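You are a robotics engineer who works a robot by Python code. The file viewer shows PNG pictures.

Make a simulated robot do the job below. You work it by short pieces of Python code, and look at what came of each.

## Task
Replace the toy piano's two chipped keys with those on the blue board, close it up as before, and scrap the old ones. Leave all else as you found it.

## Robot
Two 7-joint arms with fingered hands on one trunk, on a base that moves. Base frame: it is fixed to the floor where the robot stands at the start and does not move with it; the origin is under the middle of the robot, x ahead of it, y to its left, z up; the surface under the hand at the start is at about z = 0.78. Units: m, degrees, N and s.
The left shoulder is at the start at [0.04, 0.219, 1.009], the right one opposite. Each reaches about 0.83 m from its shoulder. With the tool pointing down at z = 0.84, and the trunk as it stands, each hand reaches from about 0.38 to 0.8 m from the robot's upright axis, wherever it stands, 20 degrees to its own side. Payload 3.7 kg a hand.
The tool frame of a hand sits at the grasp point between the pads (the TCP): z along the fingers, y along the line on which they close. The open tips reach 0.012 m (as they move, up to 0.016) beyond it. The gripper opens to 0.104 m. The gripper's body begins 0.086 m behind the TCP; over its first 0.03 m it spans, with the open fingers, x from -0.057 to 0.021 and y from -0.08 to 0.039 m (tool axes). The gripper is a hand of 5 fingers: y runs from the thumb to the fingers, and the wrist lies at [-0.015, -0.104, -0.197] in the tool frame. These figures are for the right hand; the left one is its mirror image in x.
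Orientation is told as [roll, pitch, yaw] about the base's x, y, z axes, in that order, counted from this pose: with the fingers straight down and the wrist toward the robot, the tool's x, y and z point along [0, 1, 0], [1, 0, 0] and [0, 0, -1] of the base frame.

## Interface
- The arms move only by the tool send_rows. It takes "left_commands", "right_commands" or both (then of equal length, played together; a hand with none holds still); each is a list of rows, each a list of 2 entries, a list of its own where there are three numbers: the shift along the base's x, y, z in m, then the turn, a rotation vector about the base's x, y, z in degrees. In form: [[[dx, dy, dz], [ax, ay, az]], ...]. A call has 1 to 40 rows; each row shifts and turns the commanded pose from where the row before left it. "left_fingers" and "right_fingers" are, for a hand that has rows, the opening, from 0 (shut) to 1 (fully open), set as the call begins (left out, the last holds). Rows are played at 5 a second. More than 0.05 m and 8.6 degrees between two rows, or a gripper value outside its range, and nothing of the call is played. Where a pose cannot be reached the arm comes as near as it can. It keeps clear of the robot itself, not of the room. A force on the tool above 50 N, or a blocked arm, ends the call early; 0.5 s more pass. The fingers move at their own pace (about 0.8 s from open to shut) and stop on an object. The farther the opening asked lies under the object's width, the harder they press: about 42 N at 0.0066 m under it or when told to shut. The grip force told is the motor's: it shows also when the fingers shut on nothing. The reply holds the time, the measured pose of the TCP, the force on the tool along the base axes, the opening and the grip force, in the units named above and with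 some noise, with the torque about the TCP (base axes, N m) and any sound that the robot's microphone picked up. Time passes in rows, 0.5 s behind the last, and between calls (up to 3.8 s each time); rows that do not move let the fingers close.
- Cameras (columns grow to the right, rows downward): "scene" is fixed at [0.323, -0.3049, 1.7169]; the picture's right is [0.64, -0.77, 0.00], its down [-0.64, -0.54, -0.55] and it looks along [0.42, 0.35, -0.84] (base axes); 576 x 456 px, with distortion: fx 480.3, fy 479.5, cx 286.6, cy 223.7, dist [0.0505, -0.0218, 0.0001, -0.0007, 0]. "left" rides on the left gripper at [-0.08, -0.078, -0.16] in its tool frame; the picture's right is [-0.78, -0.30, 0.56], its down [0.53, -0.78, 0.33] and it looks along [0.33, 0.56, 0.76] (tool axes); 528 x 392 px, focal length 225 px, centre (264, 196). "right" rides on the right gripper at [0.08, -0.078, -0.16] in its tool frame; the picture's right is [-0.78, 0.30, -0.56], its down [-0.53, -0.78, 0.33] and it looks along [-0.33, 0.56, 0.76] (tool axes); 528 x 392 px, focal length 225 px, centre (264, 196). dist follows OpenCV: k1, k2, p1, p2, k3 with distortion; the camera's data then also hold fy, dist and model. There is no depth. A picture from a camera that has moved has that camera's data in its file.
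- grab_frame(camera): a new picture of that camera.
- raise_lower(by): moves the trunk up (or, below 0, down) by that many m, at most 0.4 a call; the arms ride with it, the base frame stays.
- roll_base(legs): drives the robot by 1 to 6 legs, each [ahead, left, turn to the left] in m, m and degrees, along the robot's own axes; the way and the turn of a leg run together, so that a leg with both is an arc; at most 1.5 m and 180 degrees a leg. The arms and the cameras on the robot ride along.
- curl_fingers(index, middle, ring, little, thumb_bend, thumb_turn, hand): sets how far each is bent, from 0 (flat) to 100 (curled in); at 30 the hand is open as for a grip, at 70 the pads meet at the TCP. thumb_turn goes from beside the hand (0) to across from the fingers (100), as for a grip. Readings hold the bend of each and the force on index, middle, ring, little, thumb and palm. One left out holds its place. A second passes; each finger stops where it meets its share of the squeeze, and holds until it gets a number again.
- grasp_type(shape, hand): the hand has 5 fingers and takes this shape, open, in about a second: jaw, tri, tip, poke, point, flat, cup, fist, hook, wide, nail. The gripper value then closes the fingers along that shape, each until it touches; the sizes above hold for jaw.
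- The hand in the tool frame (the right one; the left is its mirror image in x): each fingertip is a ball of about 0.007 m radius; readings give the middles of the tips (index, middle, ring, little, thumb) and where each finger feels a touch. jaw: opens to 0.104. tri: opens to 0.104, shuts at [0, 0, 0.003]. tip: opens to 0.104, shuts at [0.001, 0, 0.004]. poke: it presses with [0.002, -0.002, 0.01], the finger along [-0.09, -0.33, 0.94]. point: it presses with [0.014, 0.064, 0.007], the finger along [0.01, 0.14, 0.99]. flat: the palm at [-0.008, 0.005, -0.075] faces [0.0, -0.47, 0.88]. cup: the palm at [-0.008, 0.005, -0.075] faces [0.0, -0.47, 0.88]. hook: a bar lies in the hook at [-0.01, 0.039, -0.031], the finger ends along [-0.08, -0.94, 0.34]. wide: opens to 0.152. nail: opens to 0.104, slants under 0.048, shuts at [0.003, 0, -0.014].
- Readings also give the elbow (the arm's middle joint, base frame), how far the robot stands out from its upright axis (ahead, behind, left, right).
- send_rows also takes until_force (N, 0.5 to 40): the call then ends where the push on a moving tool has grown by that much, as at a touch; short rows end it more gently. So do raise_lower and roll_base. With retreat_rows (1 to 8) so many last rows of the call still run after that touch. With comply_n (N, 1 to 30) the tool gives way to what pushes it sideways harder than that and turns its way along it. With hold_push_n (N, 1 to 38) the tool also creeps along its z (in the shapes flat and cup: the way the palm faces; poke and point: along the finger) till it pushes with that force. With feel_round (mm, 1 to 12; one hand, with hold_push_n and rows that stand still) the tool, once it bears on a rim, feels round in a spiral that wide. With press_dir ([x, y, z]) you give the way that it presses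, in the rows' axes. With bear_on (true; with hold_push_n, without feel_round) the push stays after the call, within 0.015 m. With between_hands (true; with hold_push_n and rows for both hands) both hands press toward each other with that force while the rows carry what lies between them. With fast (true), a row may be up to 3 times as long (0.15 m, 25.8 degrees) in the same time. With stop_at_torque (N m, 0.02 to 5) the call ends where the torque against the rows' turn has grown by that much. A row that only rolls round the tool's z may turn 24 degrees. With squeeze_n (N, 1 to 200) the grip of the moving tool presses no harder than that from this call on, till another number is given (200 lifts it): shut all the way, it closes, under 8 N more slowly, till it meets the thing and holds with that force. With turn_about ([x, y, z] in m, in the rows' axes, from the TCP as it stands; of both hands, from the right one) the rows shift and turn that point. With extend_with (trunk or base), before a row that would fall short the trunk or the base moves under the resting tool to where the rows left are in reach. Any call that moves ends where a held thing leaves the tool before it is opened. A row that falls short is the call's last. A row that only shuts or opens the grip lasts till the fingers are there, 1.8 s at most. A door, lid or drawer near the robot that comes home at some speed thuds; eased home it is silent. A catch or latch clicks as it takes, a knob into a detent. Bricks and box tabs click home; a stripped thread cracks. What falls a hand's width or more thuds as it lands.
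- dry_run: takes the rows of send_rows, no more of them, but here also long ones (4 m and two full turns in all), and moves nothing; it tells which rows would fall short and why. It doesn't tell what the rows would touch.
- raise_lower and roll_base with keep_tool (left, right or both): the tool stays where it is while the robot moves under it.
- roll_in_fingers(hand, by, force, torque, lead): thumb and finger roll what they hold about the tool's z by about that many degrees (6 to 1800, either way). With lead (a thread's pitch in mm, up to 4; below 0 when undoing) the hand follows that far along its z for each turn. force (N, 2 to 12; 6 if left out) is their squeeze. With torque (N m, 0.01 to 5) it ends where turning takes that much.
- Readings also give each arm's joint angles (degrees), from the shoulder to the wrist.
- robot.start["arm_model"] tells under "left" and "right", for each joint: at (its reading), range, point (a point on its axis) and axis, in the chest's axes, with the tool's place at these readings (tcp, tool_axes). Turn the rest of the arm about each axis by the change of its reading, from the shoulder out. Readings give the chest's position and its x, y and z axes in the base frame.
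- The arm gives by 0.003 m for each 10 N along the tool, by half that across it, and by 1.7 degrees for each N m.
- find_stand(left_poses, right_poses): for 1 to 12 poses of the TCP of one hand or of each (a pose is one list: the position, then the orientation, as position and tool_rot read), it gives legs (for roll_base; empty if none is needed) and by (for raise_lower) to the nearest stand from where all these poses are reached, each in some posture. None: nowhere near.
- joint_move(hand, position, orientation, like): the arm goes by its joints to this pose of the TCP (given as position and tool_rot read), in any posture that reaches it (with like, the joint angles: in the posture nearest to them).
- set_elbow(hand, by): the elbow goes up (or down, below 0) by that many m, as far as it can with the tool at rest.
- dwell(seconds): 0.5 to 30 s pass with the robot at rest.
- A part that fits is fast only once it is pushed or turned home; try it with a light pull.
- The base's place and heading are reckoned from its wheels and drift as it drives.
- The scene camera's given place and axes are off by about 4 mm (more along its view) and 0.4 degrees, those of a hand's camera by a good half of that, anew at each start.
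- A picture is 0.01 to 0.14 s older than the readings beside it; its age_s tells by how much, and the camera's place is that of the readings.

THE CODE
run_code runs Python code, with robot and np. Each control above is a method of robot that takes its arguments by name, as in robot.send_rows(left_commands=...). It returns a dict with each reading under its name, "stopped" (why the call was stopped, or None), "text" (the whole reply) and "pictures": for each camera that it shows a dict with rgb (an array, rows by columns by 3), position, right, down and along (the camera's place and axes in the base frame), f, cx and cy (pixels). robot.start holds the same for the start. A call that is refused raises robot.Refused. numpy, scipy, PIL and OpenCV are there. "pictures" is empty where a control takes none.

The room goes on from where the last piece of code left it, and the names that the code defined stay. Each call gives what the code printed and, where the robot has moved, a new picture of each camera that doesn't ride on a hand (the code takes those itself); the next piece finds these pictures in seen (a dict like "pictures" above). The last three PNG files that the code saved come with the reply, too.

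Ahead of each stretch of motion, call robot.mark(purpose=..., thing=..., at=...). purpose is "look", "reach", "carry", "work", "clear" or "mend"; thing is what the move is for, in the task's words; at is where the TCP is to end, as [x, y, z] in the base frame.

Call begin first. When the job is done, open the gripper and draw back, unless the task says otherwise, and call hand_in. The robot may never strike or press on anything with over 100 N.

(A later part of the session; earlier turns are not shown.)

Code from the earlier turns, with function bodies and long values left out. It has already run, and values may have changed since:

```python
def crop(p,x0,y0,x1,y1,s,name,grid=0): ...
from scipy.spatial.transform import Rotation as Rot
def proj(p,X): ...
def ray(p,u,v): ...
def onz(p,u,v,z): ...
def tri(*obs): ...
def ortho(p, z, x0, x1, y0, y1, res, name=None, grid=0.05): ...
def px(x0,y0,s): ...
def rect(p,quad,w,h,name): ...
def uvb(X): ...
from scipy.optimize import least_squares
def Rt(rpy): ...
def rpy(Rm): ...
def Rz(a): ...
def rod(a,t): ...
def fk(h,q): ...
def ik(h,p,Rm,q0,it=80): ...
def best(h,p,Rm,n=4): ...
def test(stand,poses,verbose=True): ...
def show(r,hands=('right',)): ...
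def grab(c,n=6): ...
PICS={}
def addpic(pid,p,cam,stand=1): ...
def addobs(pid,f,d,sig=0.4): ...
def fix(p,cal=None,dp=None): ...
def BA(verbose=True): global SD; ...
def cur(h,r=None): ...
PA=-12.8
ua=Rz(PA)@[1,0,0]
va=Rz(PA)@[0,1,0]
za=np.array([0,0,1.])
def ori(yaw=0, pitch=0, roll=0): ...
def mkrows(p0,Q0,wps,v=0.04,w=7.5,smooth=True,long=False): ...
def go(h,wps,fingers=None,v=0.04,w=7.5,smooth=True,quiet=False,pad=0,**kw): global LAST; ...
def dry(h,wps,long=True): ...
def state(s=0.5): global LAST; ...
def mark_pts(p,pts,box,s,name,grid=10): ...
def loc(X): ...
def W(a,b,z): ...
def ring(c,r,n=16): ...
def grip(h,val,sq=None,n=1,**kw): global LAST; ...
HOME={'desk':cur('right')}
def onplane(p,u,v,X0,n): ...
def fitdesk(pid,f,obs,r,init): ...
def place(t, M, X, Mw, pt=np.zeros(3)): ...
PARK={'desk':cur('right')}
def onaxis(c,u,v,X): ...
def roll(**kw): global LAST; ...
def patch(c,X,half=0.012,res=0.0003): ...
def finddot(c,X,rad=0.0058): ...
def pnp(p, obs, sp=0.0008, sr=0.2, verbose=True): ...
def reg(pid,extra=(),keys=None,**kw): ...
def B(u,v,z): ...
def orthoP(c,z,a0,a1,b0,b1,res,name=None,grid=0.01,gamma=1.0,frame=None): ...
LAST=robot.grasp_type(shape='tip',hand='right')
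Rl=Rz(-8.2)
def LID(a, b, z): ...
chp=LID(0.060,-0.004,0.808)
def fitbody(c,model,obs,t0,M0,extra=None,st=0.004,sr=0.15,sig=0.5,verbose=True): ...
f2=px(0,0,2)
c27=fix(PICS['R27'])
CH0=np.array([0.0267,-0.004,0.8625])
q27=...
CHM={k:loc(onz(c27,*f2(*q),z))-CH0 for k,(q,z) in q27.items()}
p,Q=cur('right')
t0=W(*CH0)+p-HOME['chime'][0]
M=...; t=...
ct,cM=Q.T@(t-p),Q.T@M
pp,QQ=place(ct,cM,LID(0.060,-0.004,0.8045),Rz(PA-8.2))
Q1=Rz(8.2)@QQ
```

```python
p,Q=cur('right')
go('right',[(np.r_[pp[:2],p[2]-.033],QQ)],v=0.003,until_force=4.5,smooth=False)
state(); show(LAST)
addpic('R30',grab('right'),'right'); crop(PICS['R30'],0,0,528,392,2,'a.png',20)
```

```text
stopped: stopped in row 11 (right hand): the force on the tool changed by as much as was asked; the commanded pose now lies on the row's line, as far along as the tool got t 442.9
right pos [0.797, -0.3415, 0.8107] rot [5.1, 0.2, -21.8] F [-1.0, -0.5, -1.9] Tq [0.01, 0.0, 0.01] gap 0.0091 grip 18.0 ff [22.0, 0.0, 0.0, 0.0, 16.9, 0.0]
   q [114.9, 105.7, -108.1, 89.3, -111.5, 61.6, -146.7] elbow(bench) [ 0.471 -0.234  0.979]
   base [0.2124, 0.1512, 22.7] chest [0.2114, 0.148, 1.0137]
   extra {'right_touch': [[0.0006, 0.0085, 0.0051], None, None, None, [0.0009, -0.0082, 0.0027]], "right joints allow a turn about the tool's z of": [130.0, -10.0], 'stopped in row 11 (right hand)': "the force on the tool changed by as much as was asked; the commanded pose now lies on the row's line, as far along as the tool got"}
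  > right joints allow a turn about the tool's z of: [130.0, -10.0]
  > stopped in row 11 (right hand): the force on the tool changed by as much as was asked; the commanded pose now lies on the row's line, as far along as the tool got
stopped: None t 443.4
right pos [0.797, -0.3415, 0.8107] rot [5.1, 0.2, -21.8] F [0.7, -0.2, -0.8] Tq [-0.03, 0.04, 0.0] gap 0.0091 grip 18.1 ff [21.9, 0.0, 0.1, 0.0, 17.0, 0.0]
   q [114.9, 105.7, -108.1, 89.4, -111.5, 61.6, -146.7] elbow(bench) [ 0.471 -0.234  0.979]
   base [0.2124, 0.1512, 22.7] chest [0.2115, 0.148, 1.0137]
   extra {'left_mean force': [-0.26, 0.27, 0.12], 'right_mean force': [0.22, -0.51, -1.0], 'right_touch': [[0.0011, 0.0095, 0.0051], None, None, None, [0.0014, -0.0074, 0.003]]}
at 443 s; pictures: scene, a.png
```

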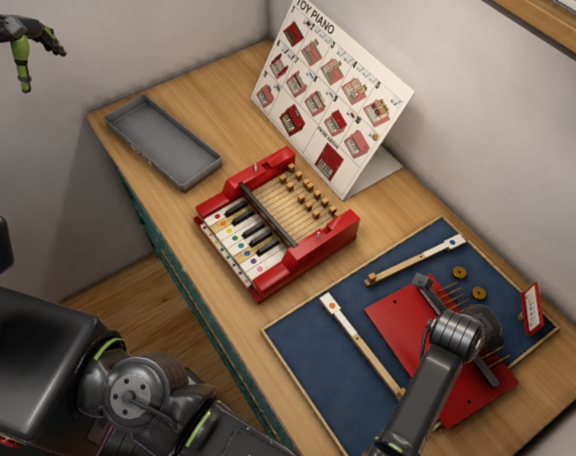

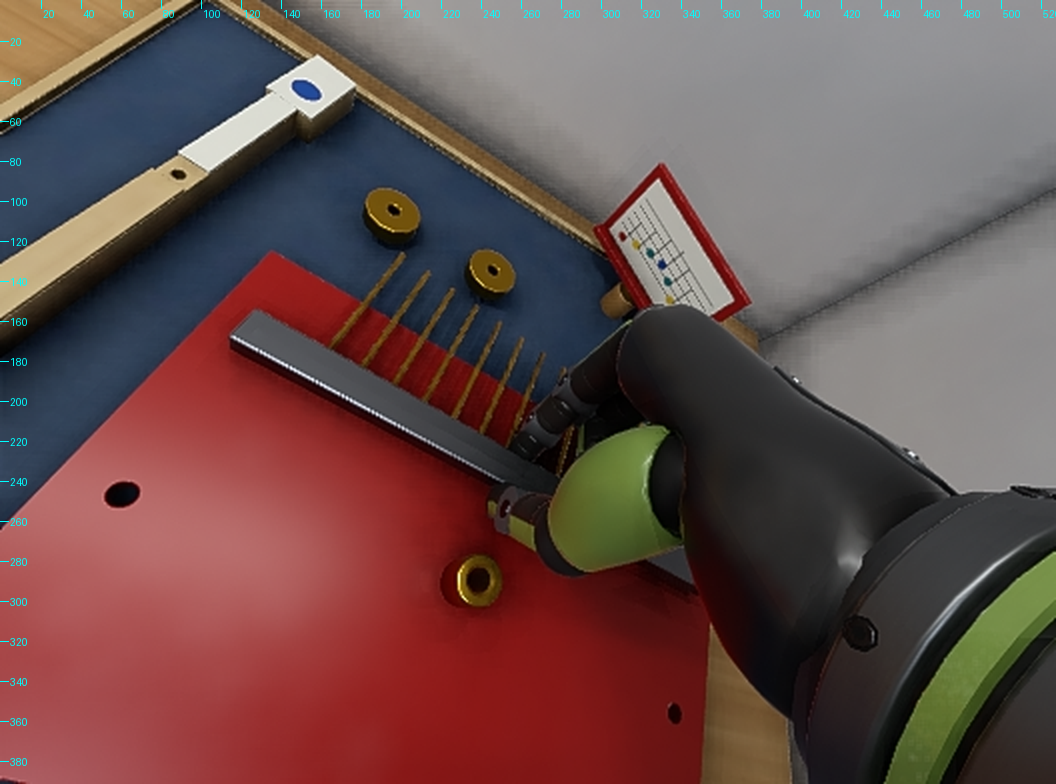

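```python
PARK['chime']=cur('right'); p,Q=cur('right')
robot.mark(purpose='clear',thing='chime bar',at=list(map(float,p+[0,0,.04])))
grip('right',0.19)
addpic('R31',grab('right'),'right'); crop(PICS['R31'],100,110,320,310,5,'a.png',10)
go('right',[(p+[0,0,.015],Q)],v=0.004,smooth=False)
addpic('R32',grab('right'),'right'); crop(PICS['R32'],100,110,320,310,5,'b.png',10)
```

```text
stopped: None t 444.7
right pos [0.7969, -0.3412, 0.8104] rot [5.1, 0.3, -21.8] F [-1.1, 1.4, 1.7] Tq [-0.01, -0.02, 0.0] gap 0.0218 grip 0.2 ff [2.4, 0.0, 0.1, 0.0, 0.0, 0.0]
   q [114.9, 105.7, -108.2, 89.2, -111.4, 61.4, -146.7] elbow(bench) [ 0.471 -0.234  0.979]
   base [0.2124, 0.1512, 22.7] chest [0.2111, 0.1485, 1.0137]
   extra {'left_mean force': [0.13, -0.14, 0.03], 'right_mean force': [-0.17, 0.69, 0.11], 'right_touch': [[-0.0013, 0.0159, 0.0064], None, None, None, None], "right joints allow a turn about the tool's z of": [130.0, -10.0]}
   tips [[-0.0001, 0.0162, 0.004], [-0.0076, -0.0016, -0.059], [-0.0244, -0.0055, -0.0648], [-0.0366, -0.0046, -0.07], [0.0006, -0.0173, 0.003]]
stopped: None t 446.0
right pos [0.7957, -0.3413, 0.8264] rot [5.1, 0.2, -21.8] F [-0.1, 0.0, 0.3] Tq [-0.03, 0.03, 0.02] gap 0.0222 grip 0.1 ff [0.0, 0.0, 0.0, 0.0, 0.0, 0.1]
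   q [114.9, 105.5, -105.5, 89.4, -111.0, 64.1, -147.5] elbow(bench) [ 0.472 -0.232  0.982]
   base [0.2124, 0.1512, 22.7] chest [0.2112, 0.1482, 1.0137]
   extra {"right joints allow a turn about the tool's z of": [130.0, -10.0]}
  > right joints allow a turn about the tool's z of: [130.0, -10.0]
at 446 s; pictures: scene, a.png, b.png
```

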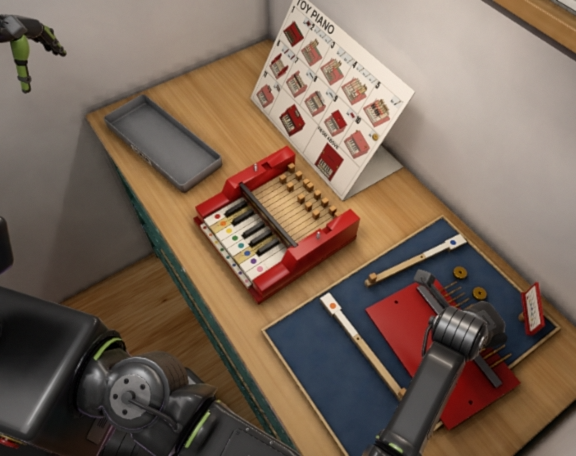

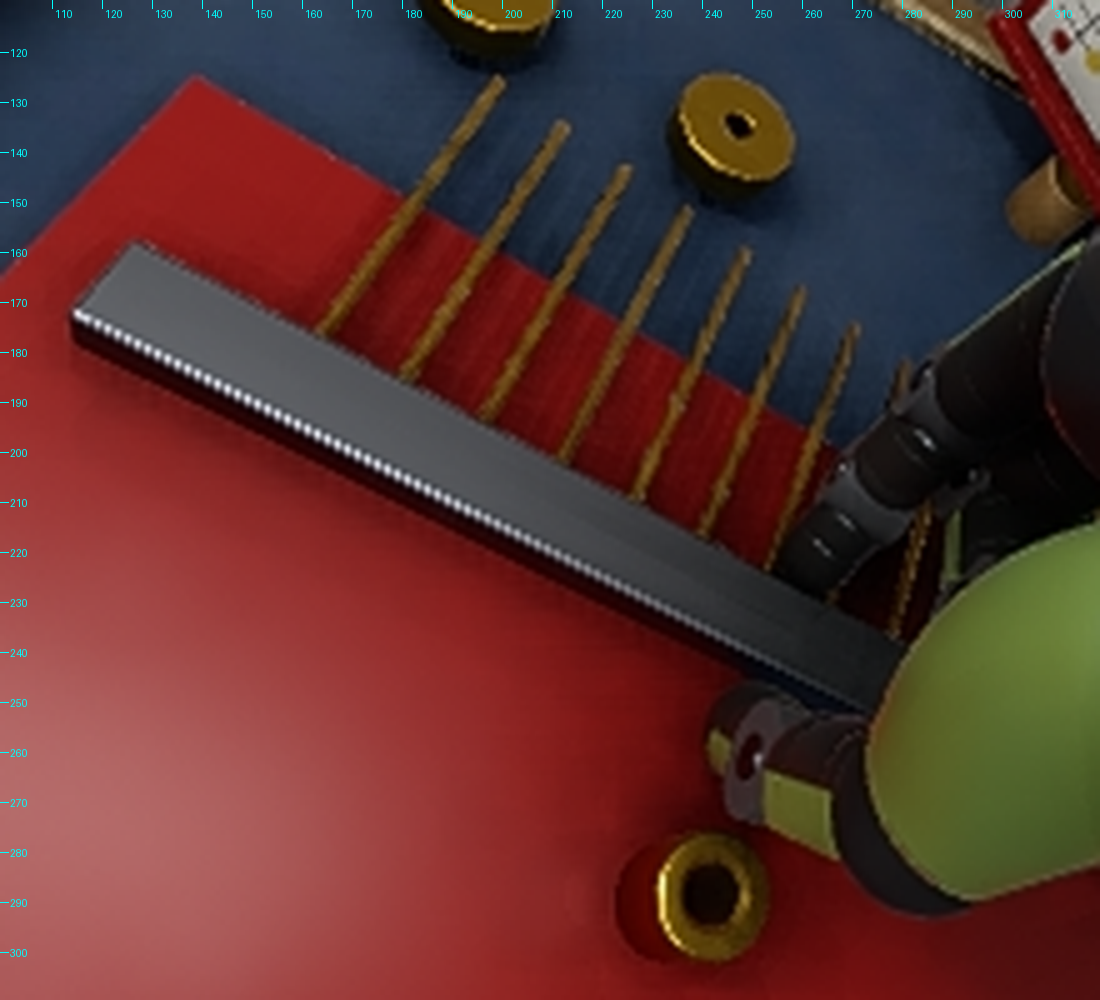

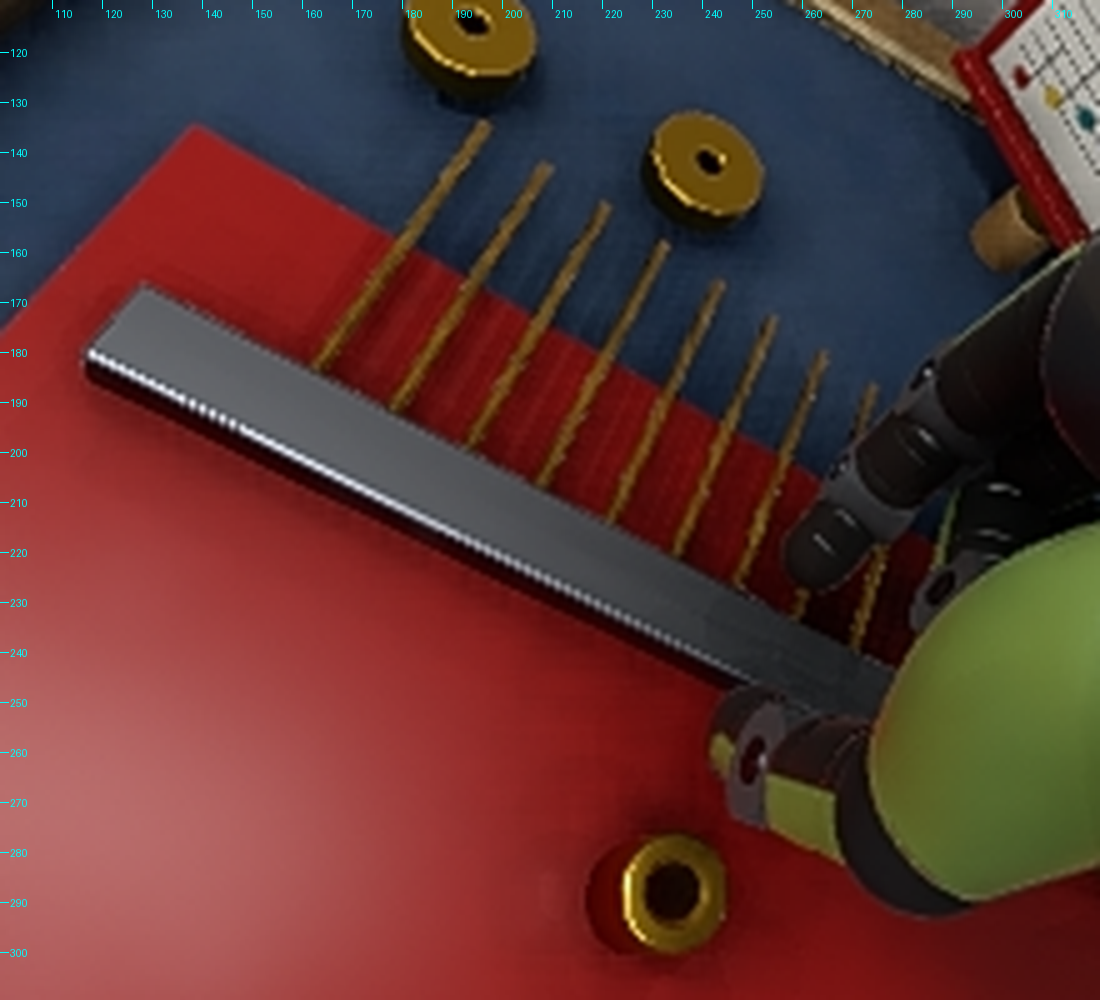

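```python
p,Q=cur('right'); gr=W(-0.0475,-0.0005,0.864)
robot.mark(purpose='reach',thing='key rail',at=list(map(float,gr)))
go('right',[(p+[0,0.01,.025],Q,0.025),(p+[-.02,.11,.10],ori(-4)),(gr+[0,-.05,0.065],ori(0)),(gr+[0,0,0.04],ori(0),0.025)],v=0.045,fingers=0.27)
addpic('R33',grab('right',10),'right'); crop(PICS['R33'],0,0,528,392,2,'a.png',20)
c33=reg('R33')
orthoP(c33,0.867,-0.07,0.12,-0.135,0.135,0.0002,'b.png')
orthoP(c33,0.848,0.02,0.11,-0.10,0.10,0.00015,'c.png')
```

```text
stopped: None t 449.9
right pos [0.7438, 0.1018, 0.9026] rot [-0.3, 0.0, -12.6] F [0.6, -0.7, -0.2] Tq [0.01, -0.03, 0.0] gap 0.0303 grip 0.0 ff [0.1, 0.0, 0.0, 0.1, 0.0, 0.0]
   q [111.5, 52.1, -98.3, 117.9, -111.1, 97.6, -83.1] elbow(bench) [ 0.631 -0.019  1.088]
   base [0.2124, 0.1512, 22.7] chest [0.2126, 0.1496, 1.0127]
   extra {"right joints allow a turn about the tool's z of": [280.0, -70.0]}
  > right joints allow a turn about the tool's z of: [280.0, -70.0]
pnp n=7 dpos [-0.2 -0.9 -0.8] drot [-0.08 -0.12  0.03] err [0.2 0.1 0.1 0.1 0.1 0.1 0.3]
at 450 s; pictures: scene, a.png, b.png, c.png
```

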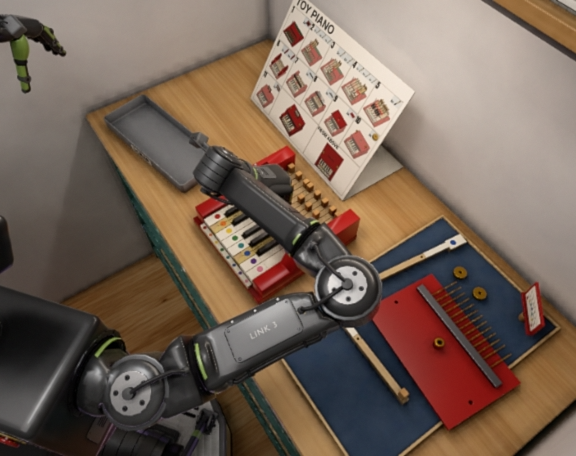

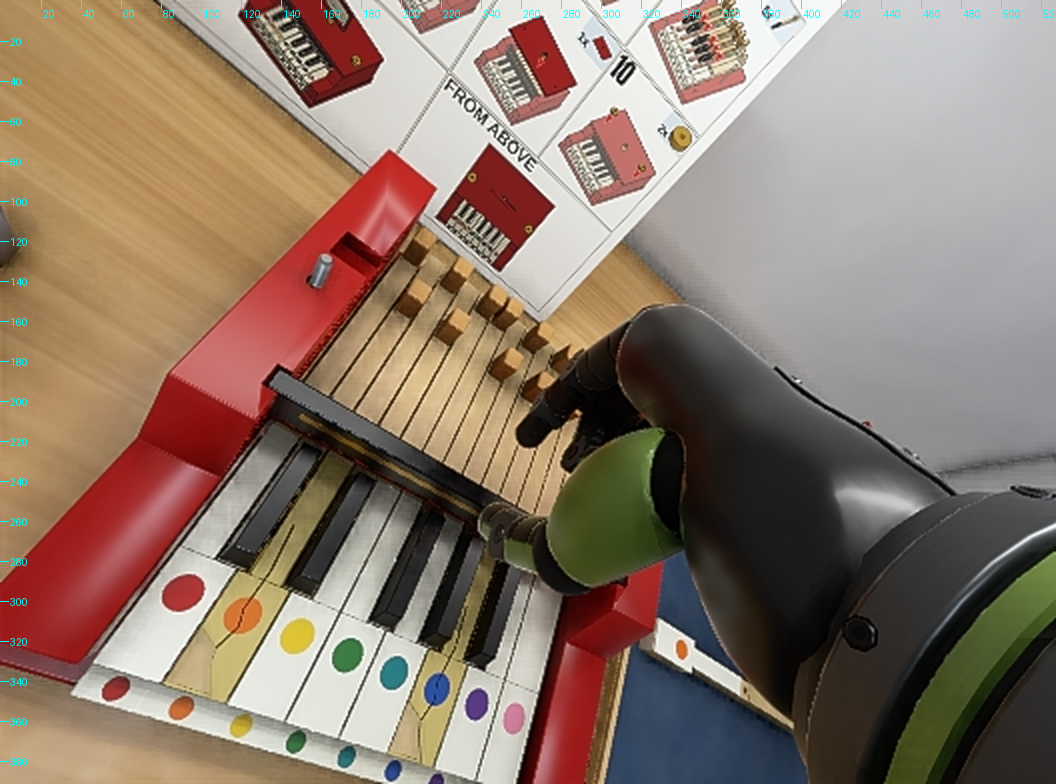

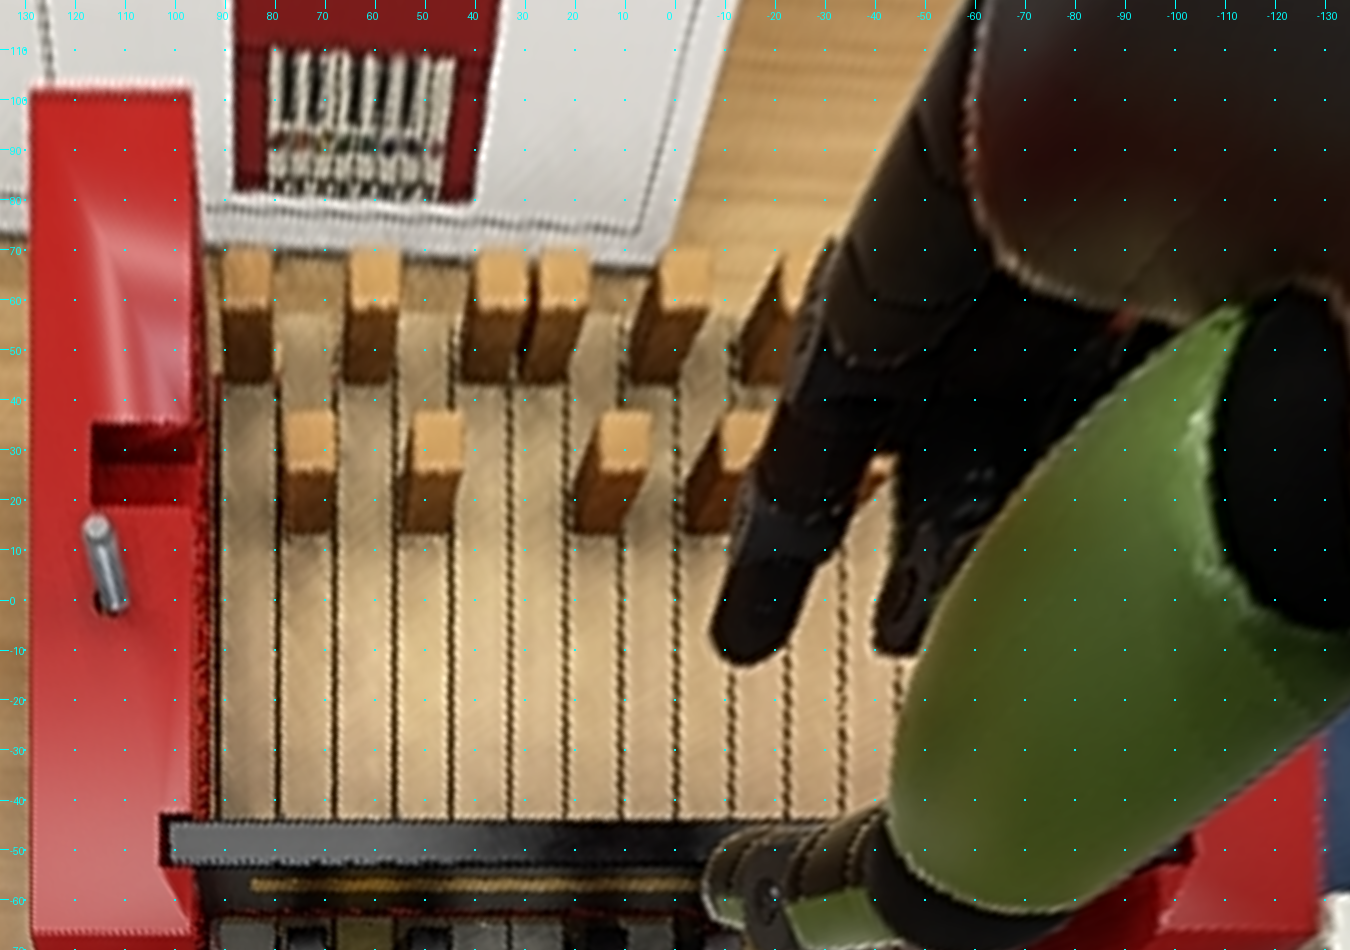

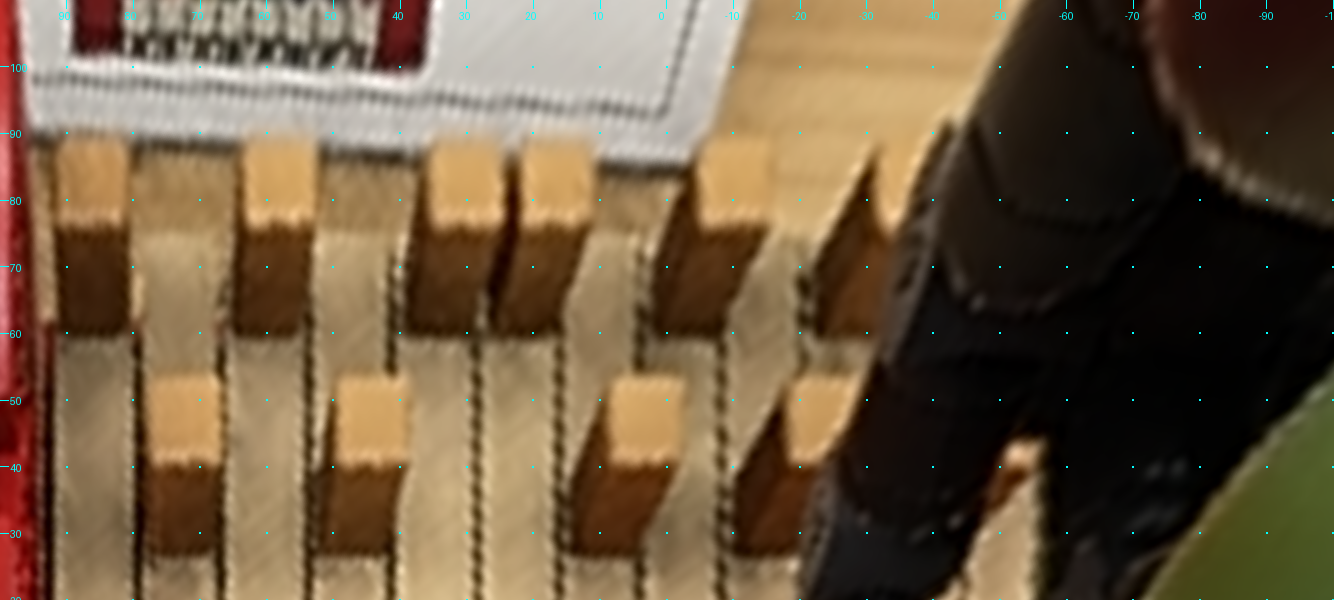

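```python
def settle(h,X,Q,tol=0.0008,**kw):
    p,_=cur(h)
    if np.linalg.norm(p-X)>tol: go(h,[(X,Q)],v=0.004,smooth=False,quiet=True,**kw)
gr=W(-0.0480,0.0,0.864)
go('right',[(gr,ori(0))],v=0.012,smooth=True); print(loc(cur('right')[0]))
grip('right',0,14,n=2)
HOME['rail']=cur('right'); print(loc(HOME['rail'][0]))
addpic('R34',grab('right'),'right'); crop(PICS['R34'],0,0,528,392,2,'a.png',20)
rlp=LID(-0.030,0,0.828)
robot.mark(purpose='carry',thing='key rail, onto the parked lid',at=list(map(float,rlp)))
p,Q=cur('right')
go('right',[(p+[0,0,.05],ori(0))],v=0.005,until_force=6,smooth=False)
print(loc(cur('right')[0]),LAST['right_fingertips'])
addpic('R35',grab('right'),'right'); crop(PICS['R35'],0,0,528,392,2,'b.png',20); crop(PICS['R35'],100,150,330,330,5,'c.png',10)
```

```text
stopped: None t 451.3
right pos [0.7403, 0.102, 0.8638] rot [0.1, -0.4, -12.7] F [0.3, -0.3, 0.7] Tq [0.0, 0.0, 0.04] gap 0.0303 grip 0.1 ff [0.0, 0.0, 0.1, 0.0, 0.0, 0.0]
   q [107.2, 52.8, -100.5, 120.6, -116.1, 95.0, -79.2] elbow(bench) [ 0.634 -0.022  1.071]
   base [0.2124, 0.1512, 22.7] chest [0.2127, 0.1496, 1.0127]
   extra {"right joints allow a turn about the tool's z of": [280.0, -70.0]}
  > right joints allow a turn about the tool's z of: [280.0, -70.0]
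[-0.0486  0.0001  0.8638]
stopped: None t 453.4
right pos [0.7407, 0.0993, 0.8638] rot [0.0, -0.4, -12.7] F [0.7, -0.3, 0.3] Tq [0.01, -0.02, 0.0] gap 0.0053 grip 14.4 ff [13.5, 0.0, 0.1, 0.1, 12.1, 0.0]
   q [107.2, 52.9, -100.5, 120.6, -116.2, 95.0, -79.2] elbow(bench) [ 0.634 -0.022  1.071]
   base [0.2124, 0.1512, 22.7] chest [0.2129, 0.1495, 1.0127]
   extra {'left_mean force': [0.06, -0.08, 0.25], 'right_mean force': [0.44, -0.24, 0.09], 'right_touch': [[0.0013, 0.0042, 0.0045], None, None, None, [0.0005, -0.0056, 0.0032]], "right joints allow a turn about the tool's z of": [280.0, -70.0]}
   tips [[0.0014, 0.0083, 0.0041], [-0.0085, -0.0029, -0.0535], [-0.0253, -0.0078, -0.0621], [-0.0363, -0.0082, -0.0675], [-0.0008, -0.0106, 0.0033]]
[-0.0476 -0.0025  0.8638]
stopped: None t 455.9
right pos [0.7394, 0.1017, 0.914] rot [0.1, 0.0, -12.9] F [-0.7, 0.0, -0.7] Tq [0.01, -0.03, -0.01] gap 0.005 grip 13.9 ff [12.7, 0.0, 0.0, 0.0, 12.7, 0.0]
   q [112.0, 52.0, -96.5, 117.8, -109.9, 99.1, -83.2] elbow(bench) [ 0.631 -0.022  1.084]
   base [0.2124, 0.1512, 22.7] chest [0.2126, 0.1497, 1.0127]
   extra {'right_touch': [[0.0013, 0.0039, 0.0041], None, None, None, [-0.0002, -0.0057, 0.0019]], "right joints allow a turn about the tool's z of": [280.0, -70.0]}
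  > right joints allow a turn about the tool's z of: [280.0, -70.0]
[-0.0494 -0.0004  0.914 ] [[0.0014, 0.0083, 0.0041], [-0.008, -0.0017, -0.059], [-0.0251, -0.0039, -0.0669], [-0.0375, -0.006, -0.0702], [-0.0008, -0.0106, 0.0033]]
at 456 s; pictures: scene, a.png, b.png, c.png
```

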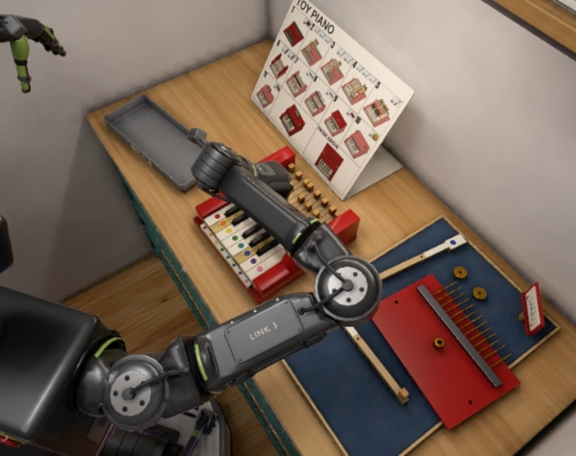

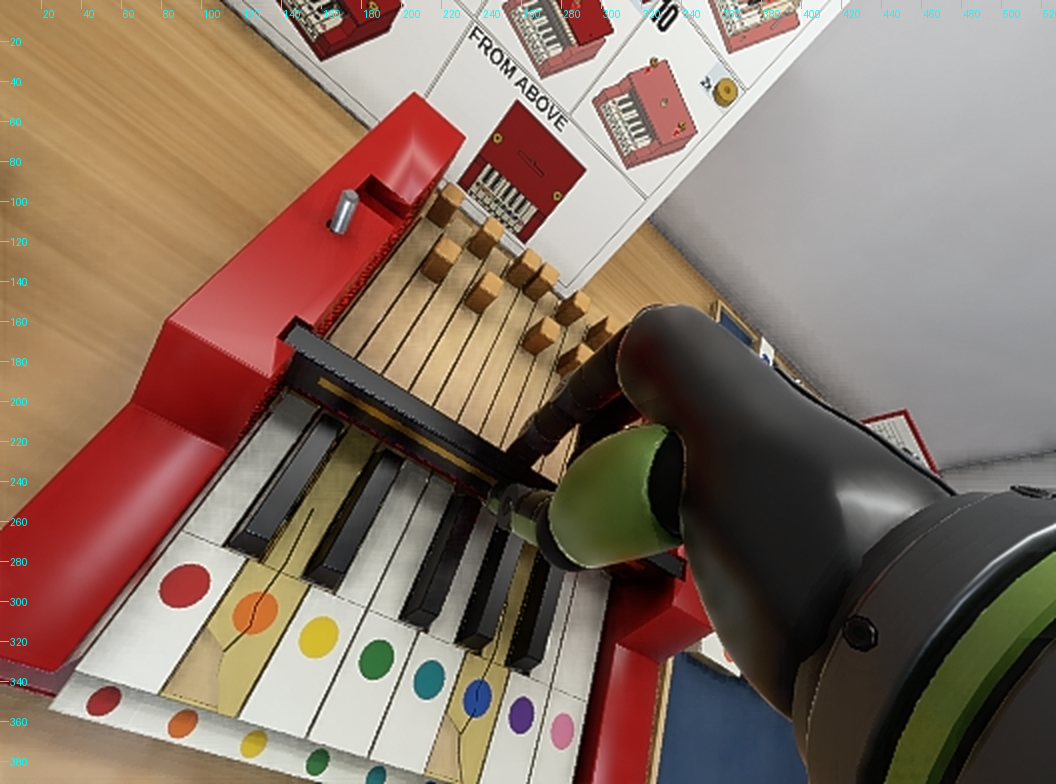

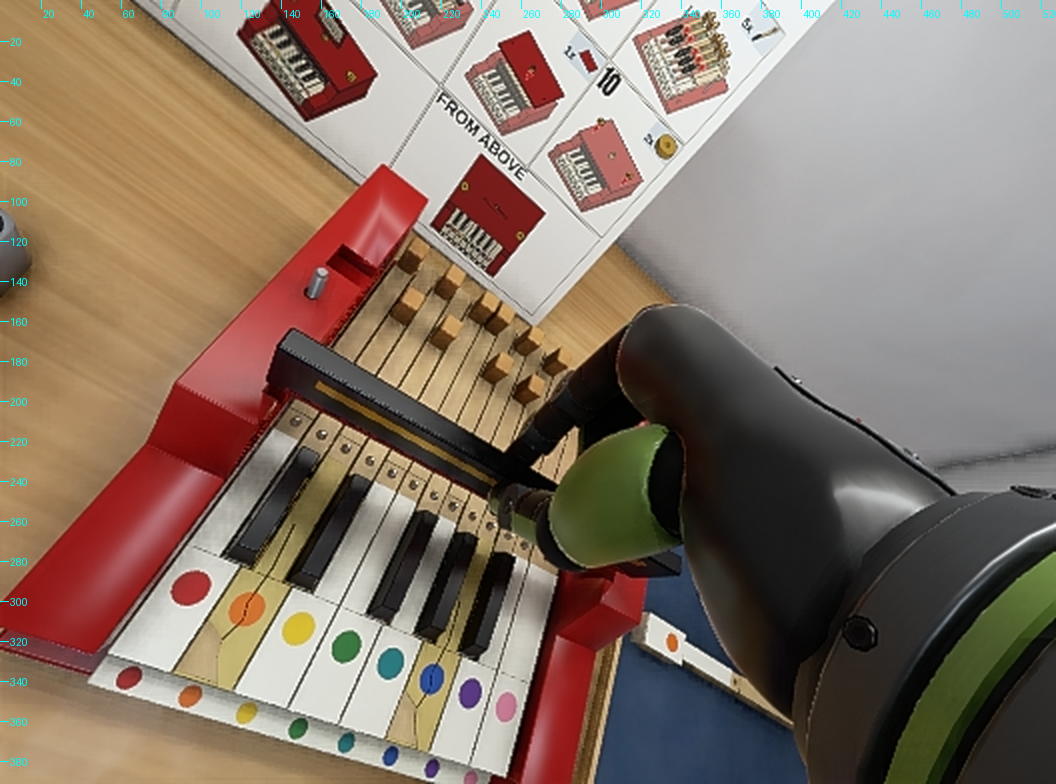

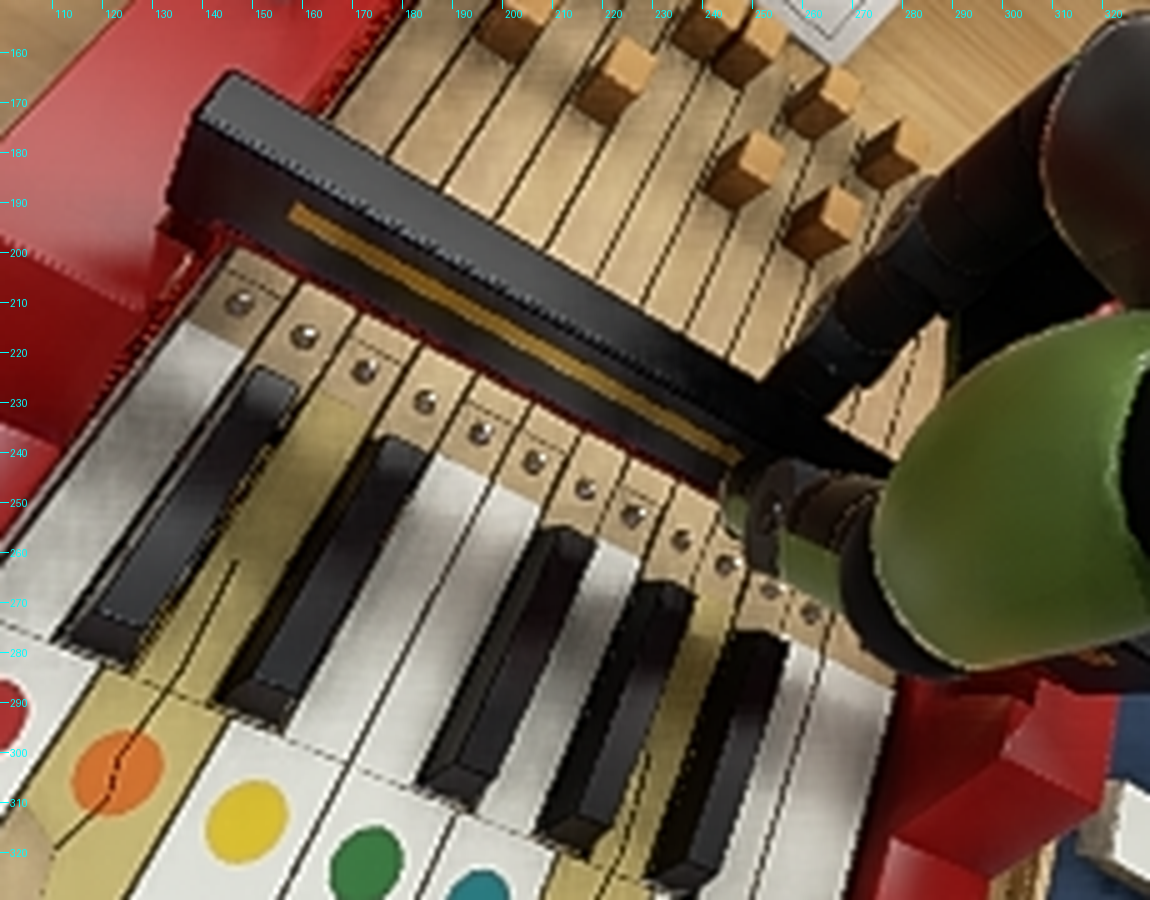

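```python
p,Q=cur('right'); rlp=LID(-0.028,0.012,0.831); Qr=ori(-8.5)
go('right',[(p+[0,-.015,.018],ori(0),0.015),(rlp+[0,0.03,.095],Qr),(rlp+[0,0,.045],Qr,0.025),(rlp+[0,0,.012],Qr,0.02)],v=0.035,w=3)
addpic('S36',grab('scene',16),'scene'); crop(PICS['S36'],185,135,370,310,6,'b.png',10)
p,Q=cur('right')
go('right',[(np.r_[rlp[:2],p[2]-.022],Qr)],v=0.0025,until_force=2.5,smooth=False)
state(); show(LAST)
addpic('R36',grab('right'),'right'); crop(PICS['R36'],0,0,528,392,2,'a.png',20)
```

```text
stopped: None t 460.4
right pos [0.7229, -0.2982, 0.8431] rot [0.1, 0.2, -21.1] F [0.8, -0.2, 0.3] Tq [-0.02, -0.03, -0.01] gap 0.0026 grip 13.5 ff [18.0, 0.0, 0.0, 0.0, 17.9, 0.1]
   q [117.7, 115.3, -101.0, 112.4, -119.1, 78.9, -140.4] elbow(bench) [ 0.428 -0.251  0.955]
   base [0.2124, 0.1512, 22.7] chest [0.2122, 0.1482, 1.0132]
   extra {'right_touch': [[-0.0012, 0.0012, 0.0028], None, None, None, [-0.0085, -0.0056, 0.0018]], "right joints allow a turn about the tool's z of": [70.0, -20.0]}
  > right joints allow a turn about the tool's z of: [70.0, -20.0]
stopped: stopped in row 5 (right hand): the force on the tool changed by as much as was asked; the commanded pose now lies on the row's line, as far along as the tool got t 461.9
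right pos [0.7213, -0.2939, 0.8349] rot [0.0, 0.2, -21.1] F [-0.3, -0.6, 1.7] Tq [-0.02, -0.02, -0.05] gap 0.0026 grip 14.7 ff [17.6, 0.0, 0.0, 0.0, 17.9, 0.0]
   q [116.8, 115.7, -101.9, 113.1, -119.7, 77.7, -139.3] elbow(bench) [ 0.427 -0.25   0.955]
   base [0.2124, 0.1512, 22.7] chest [0.2119, 0.1484, 1.0132]
   extra {'right_touch': [[-0.0009, 0.0007, 0.0027], None, None, None, [-0.0086, -0.0059, 0.0016]], "right joints allow a turn about the tool's z of": [70.0, -20.0], 'stopped in row 5 (right hand)': "the force on the tool changed by as much as was asked; the commanded pose now lies on the row's line, as far along as the tool got"}
  > right joints allow a turn about the tool's z of: [70.0, -20.0]
  > stopped in row 5 (right hand): the force on the tool changed by as much as was asked; the commanded pose now lies on the row's line, as far along as the tool got
stopped: None t 462.5
right pos [0.7212, -0.2939, 0.8349] rot [0.0, 0.2, -21.1] F [0.1, -0.3, 0.4] Tq [0.01, 0.01, 0.01] gap 0.0026 grip 14.0 ff [17.6, 0.0, 0.1, 0.0, 17.9, 0.0]
   q [116.8, 115.7, -101.9, 113.2, -119.7, 77.7, -139.3] elbow(bench) [ 0.427 -0.25   0.955]
   base [0.2124, 0.1512, 22.7] chest [0.212, 0.1483, 1.0132]
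   extra {'left_mean force': [-0.16, -0.16, 0.06], 'right_mean force': [-0.35, -0.33, 1.16], 'right_touch': [[-0.0014, 0.0009, 0.0018], None, None, None, [-0.0095, -0.0057, 0.0009]]}
at 462 s; pictures: scene, b.png, a.png
```

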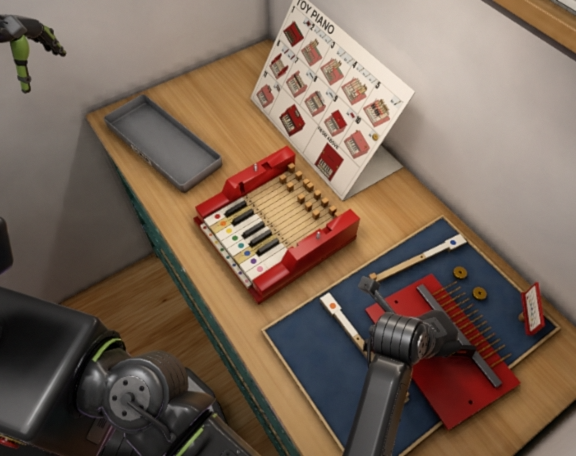

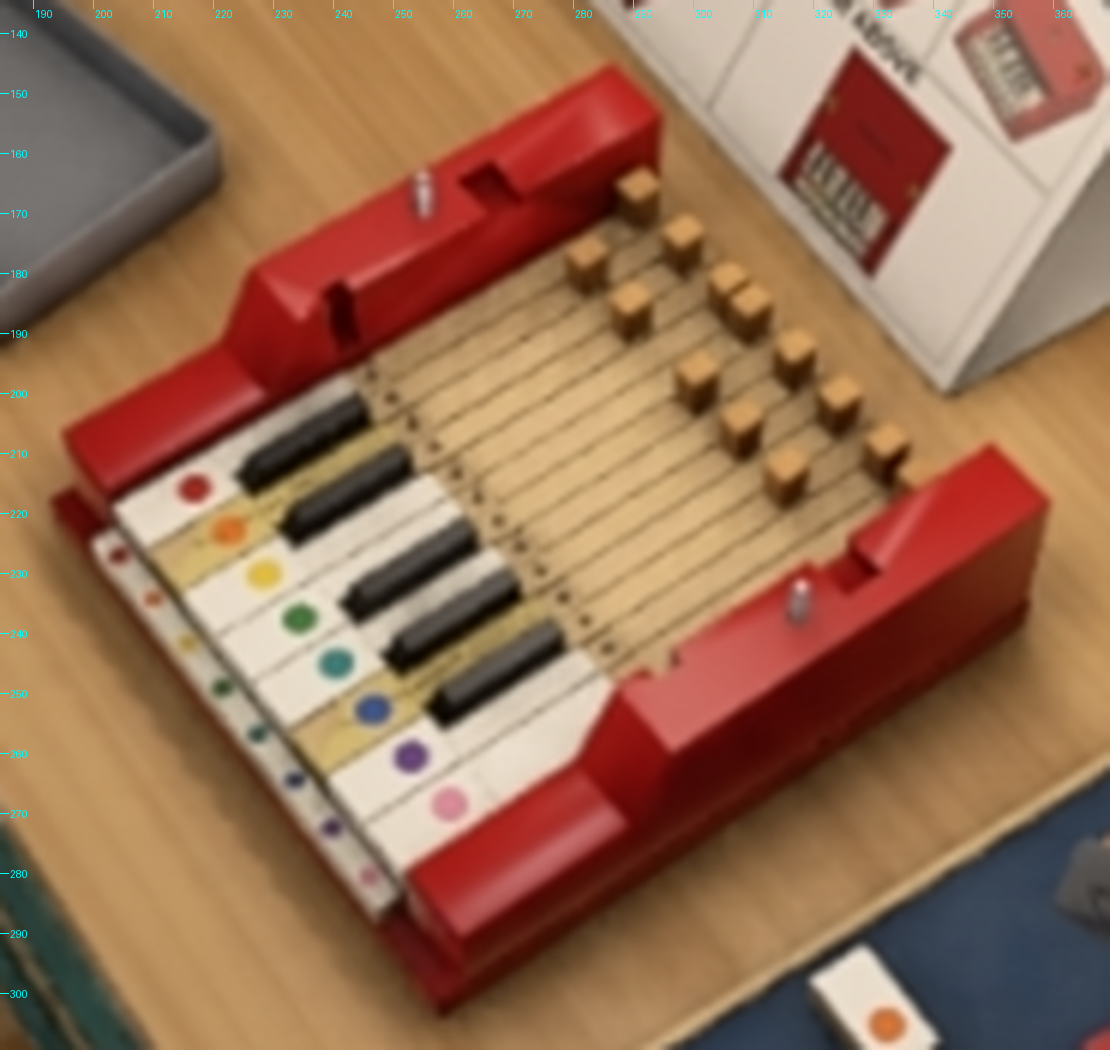

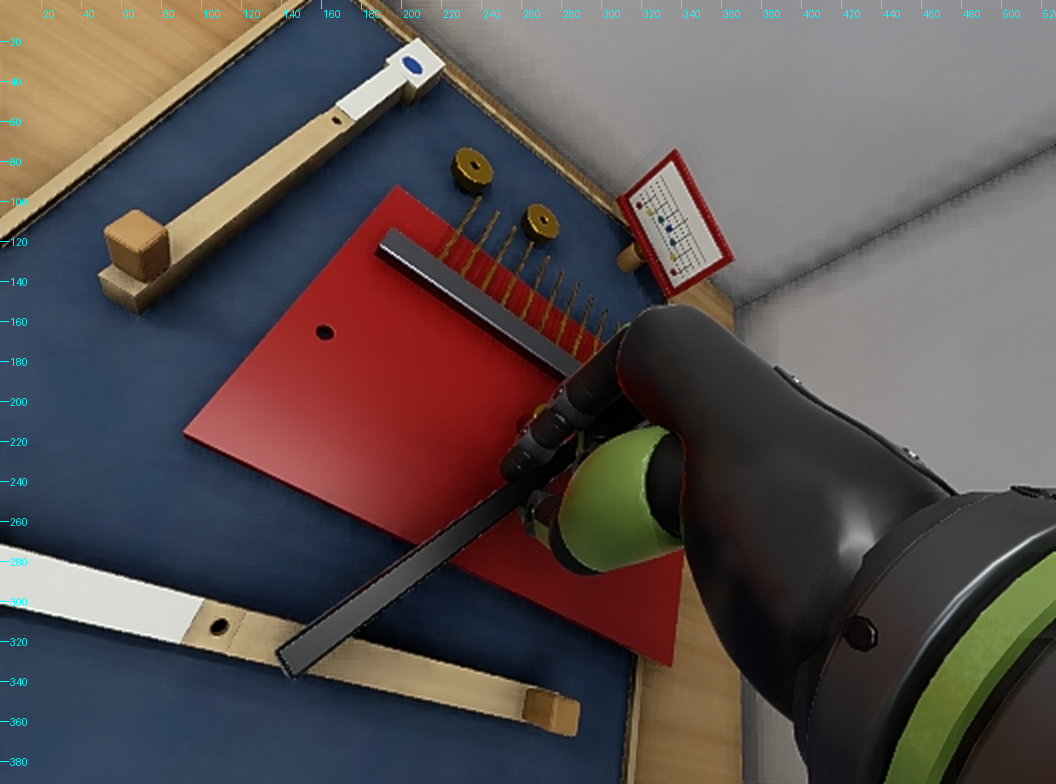

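```python
p,Q=cur('right')
robot.mark(purpose='mend',thing='key rail, swivelled in the pinch',at=list(map(float,p+[0,0,.025])))
go('right',[(p+[0,0,.025],Qr)],v=0.008)
grip('right',0,5,n=4)
addpic('R37',grab('right'),'right'); crop(PICS['R37'],0,0,528,392,2,'a.png',20)
```

```text
stopped: None t 463.7
right pos [0.7195, -0.2953, 0.8603] rot [0.0, -0.1, -21.5] F [-0.6, 0.4, -1.0] Tq [0.02, -0.01, -0.01] gap 0.0025 grip 14.3 ff [17.0, 0.1, 0.1, 0.1, 17.0, 0.0]
   q [116.5, 114.6, -97.3, 113.2, -118.0, 81.5, -139.8] elbow(bench) [ 0.433 -0.247  0.959]
   base [0.2124, 0.1512, 22.7] chest [0.2122, 0.1483, 1.0132]
   extra {'right_touch': [[-0.0007, 0.001, 0.0028], None, None, None, [-0.0095, -0.0058, 0.0007]], "right joints allow a turn about the tool's z of": [60.0, -20.0]}
  > right joints allow a turn about the tool's z of: [60.0, -20.0]
stopped: None t 464.9
right pos [0.7195, -0.2954, 0.86] rot [0.0, -0.1, -21.5] F [-0.4, 0.1, -1.2] Tq [-0.01, 0.02, -0.01] gap 0.0012 grip 4.5 ff [6.7, 0.0, 0.0, 0.0, 6.7, 0.1]
   q [116.5, 114.6, -97.4, 113.2, -118.1, 81.5, -139.8] elbow(bench) [ 0.433 -0.247  0.959]
   base [0.2124, 0.1512, 22.7] chest [0.2122, 0.1482, 1.0132]
   extra {'left_mean force': [-0.04, 0.16, 0.1], 'right_mean force': [-0.02, -0.25, -0.37], 'right_touch': [[0.0, 0.0018, 0.0043], None, None, None, [-0.0058, -0.0069, 0.0031]], "right joints allow a turn about the tool's z of": [60.0, -20.0]}
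   tips [[0.0014, 0.0074, 0.0042], [-0.008, -0.0017, -0.059], [-0.0253, -0.0035, -0.0652], [-0.0375, -0.006, -0.0702], [-0.0081, -0.0117, 0.0021]]
at 465 s; pictures: scene, a.png
```

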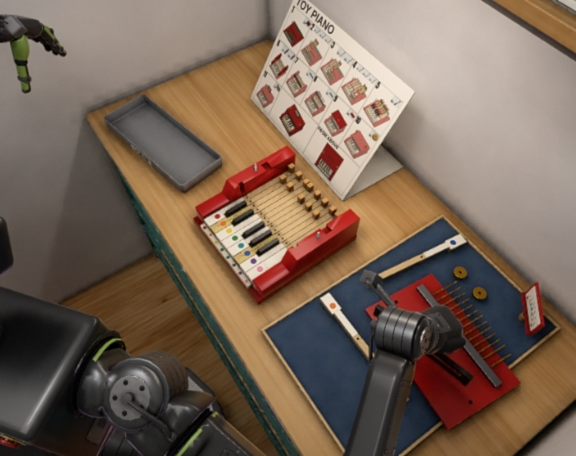

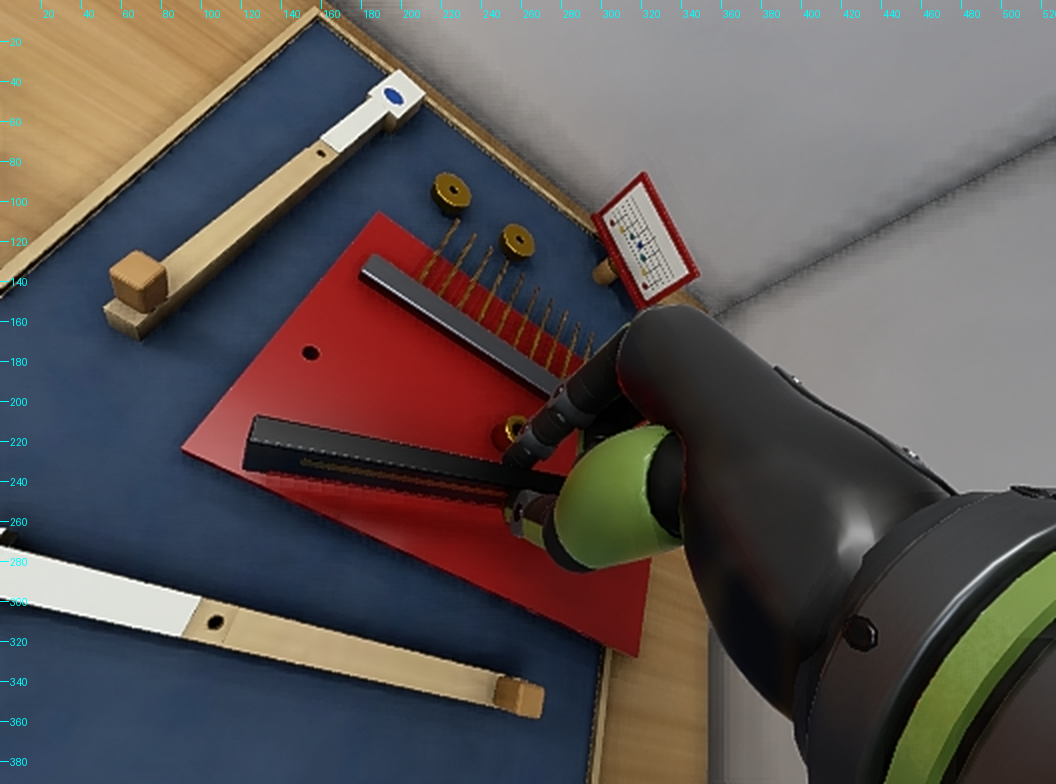

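```python
grip('right',0,3,n=3)
addpic('R38',grab('right'),'right'); crop(PICS['R38'],110,170,330,300,6,'a.png',10)
crop(PICS['R35'],120,150,360,300,5,'b.png',10)
addpic('S38',grab('scene'),'scene'); crop(PICS['S38'],340,260,530,430,6,'c.png',10)
```

```text
stopped: None t 466.0
right pos [0.7195, -0.2954, 0.86] rot [0.0, -0.1, -21.5] F [-0.4, -0.2, 0.1] Tq [-0.01, -0.01, 0.01] gap 0.0024 grip 3.0 ff [4.2, 0.0, 0.0, 0.0, 4.2, 0.1]
   q [116.5, 114.6, -97.4, 113.2, -118.1, 81.5, -139.8] elbow(bench) [ 0.433 -0.247  0.959]
   base [0.2124, 0.1512, 22.7] chest [0.2122, 0.1482, 1.0132]
   extra {'left_mean force': [-0.01, 0.17, -0.23], 'right_mean force': [-0.13, 0.05, -0.5], 'right_touch': [[0.0012, 0.0014, 0.0044], None, None, None, [-0.0038, -0.0067, 0.0023]], "right joints allow a turn about the tool's z of": [60.0, -20.0]}
   tips [[0.0019, 0.0067, 0.0039], [-0.0083, -0.0037, -0.0538], [-0.0244, -0.0049, -0.0616], [-0.0369, -0.0068, -0.0678], [-0.0051, -0.0133, 0.0032]]
at 466 s; pictures: scene, a.png, b.png, c.png
```

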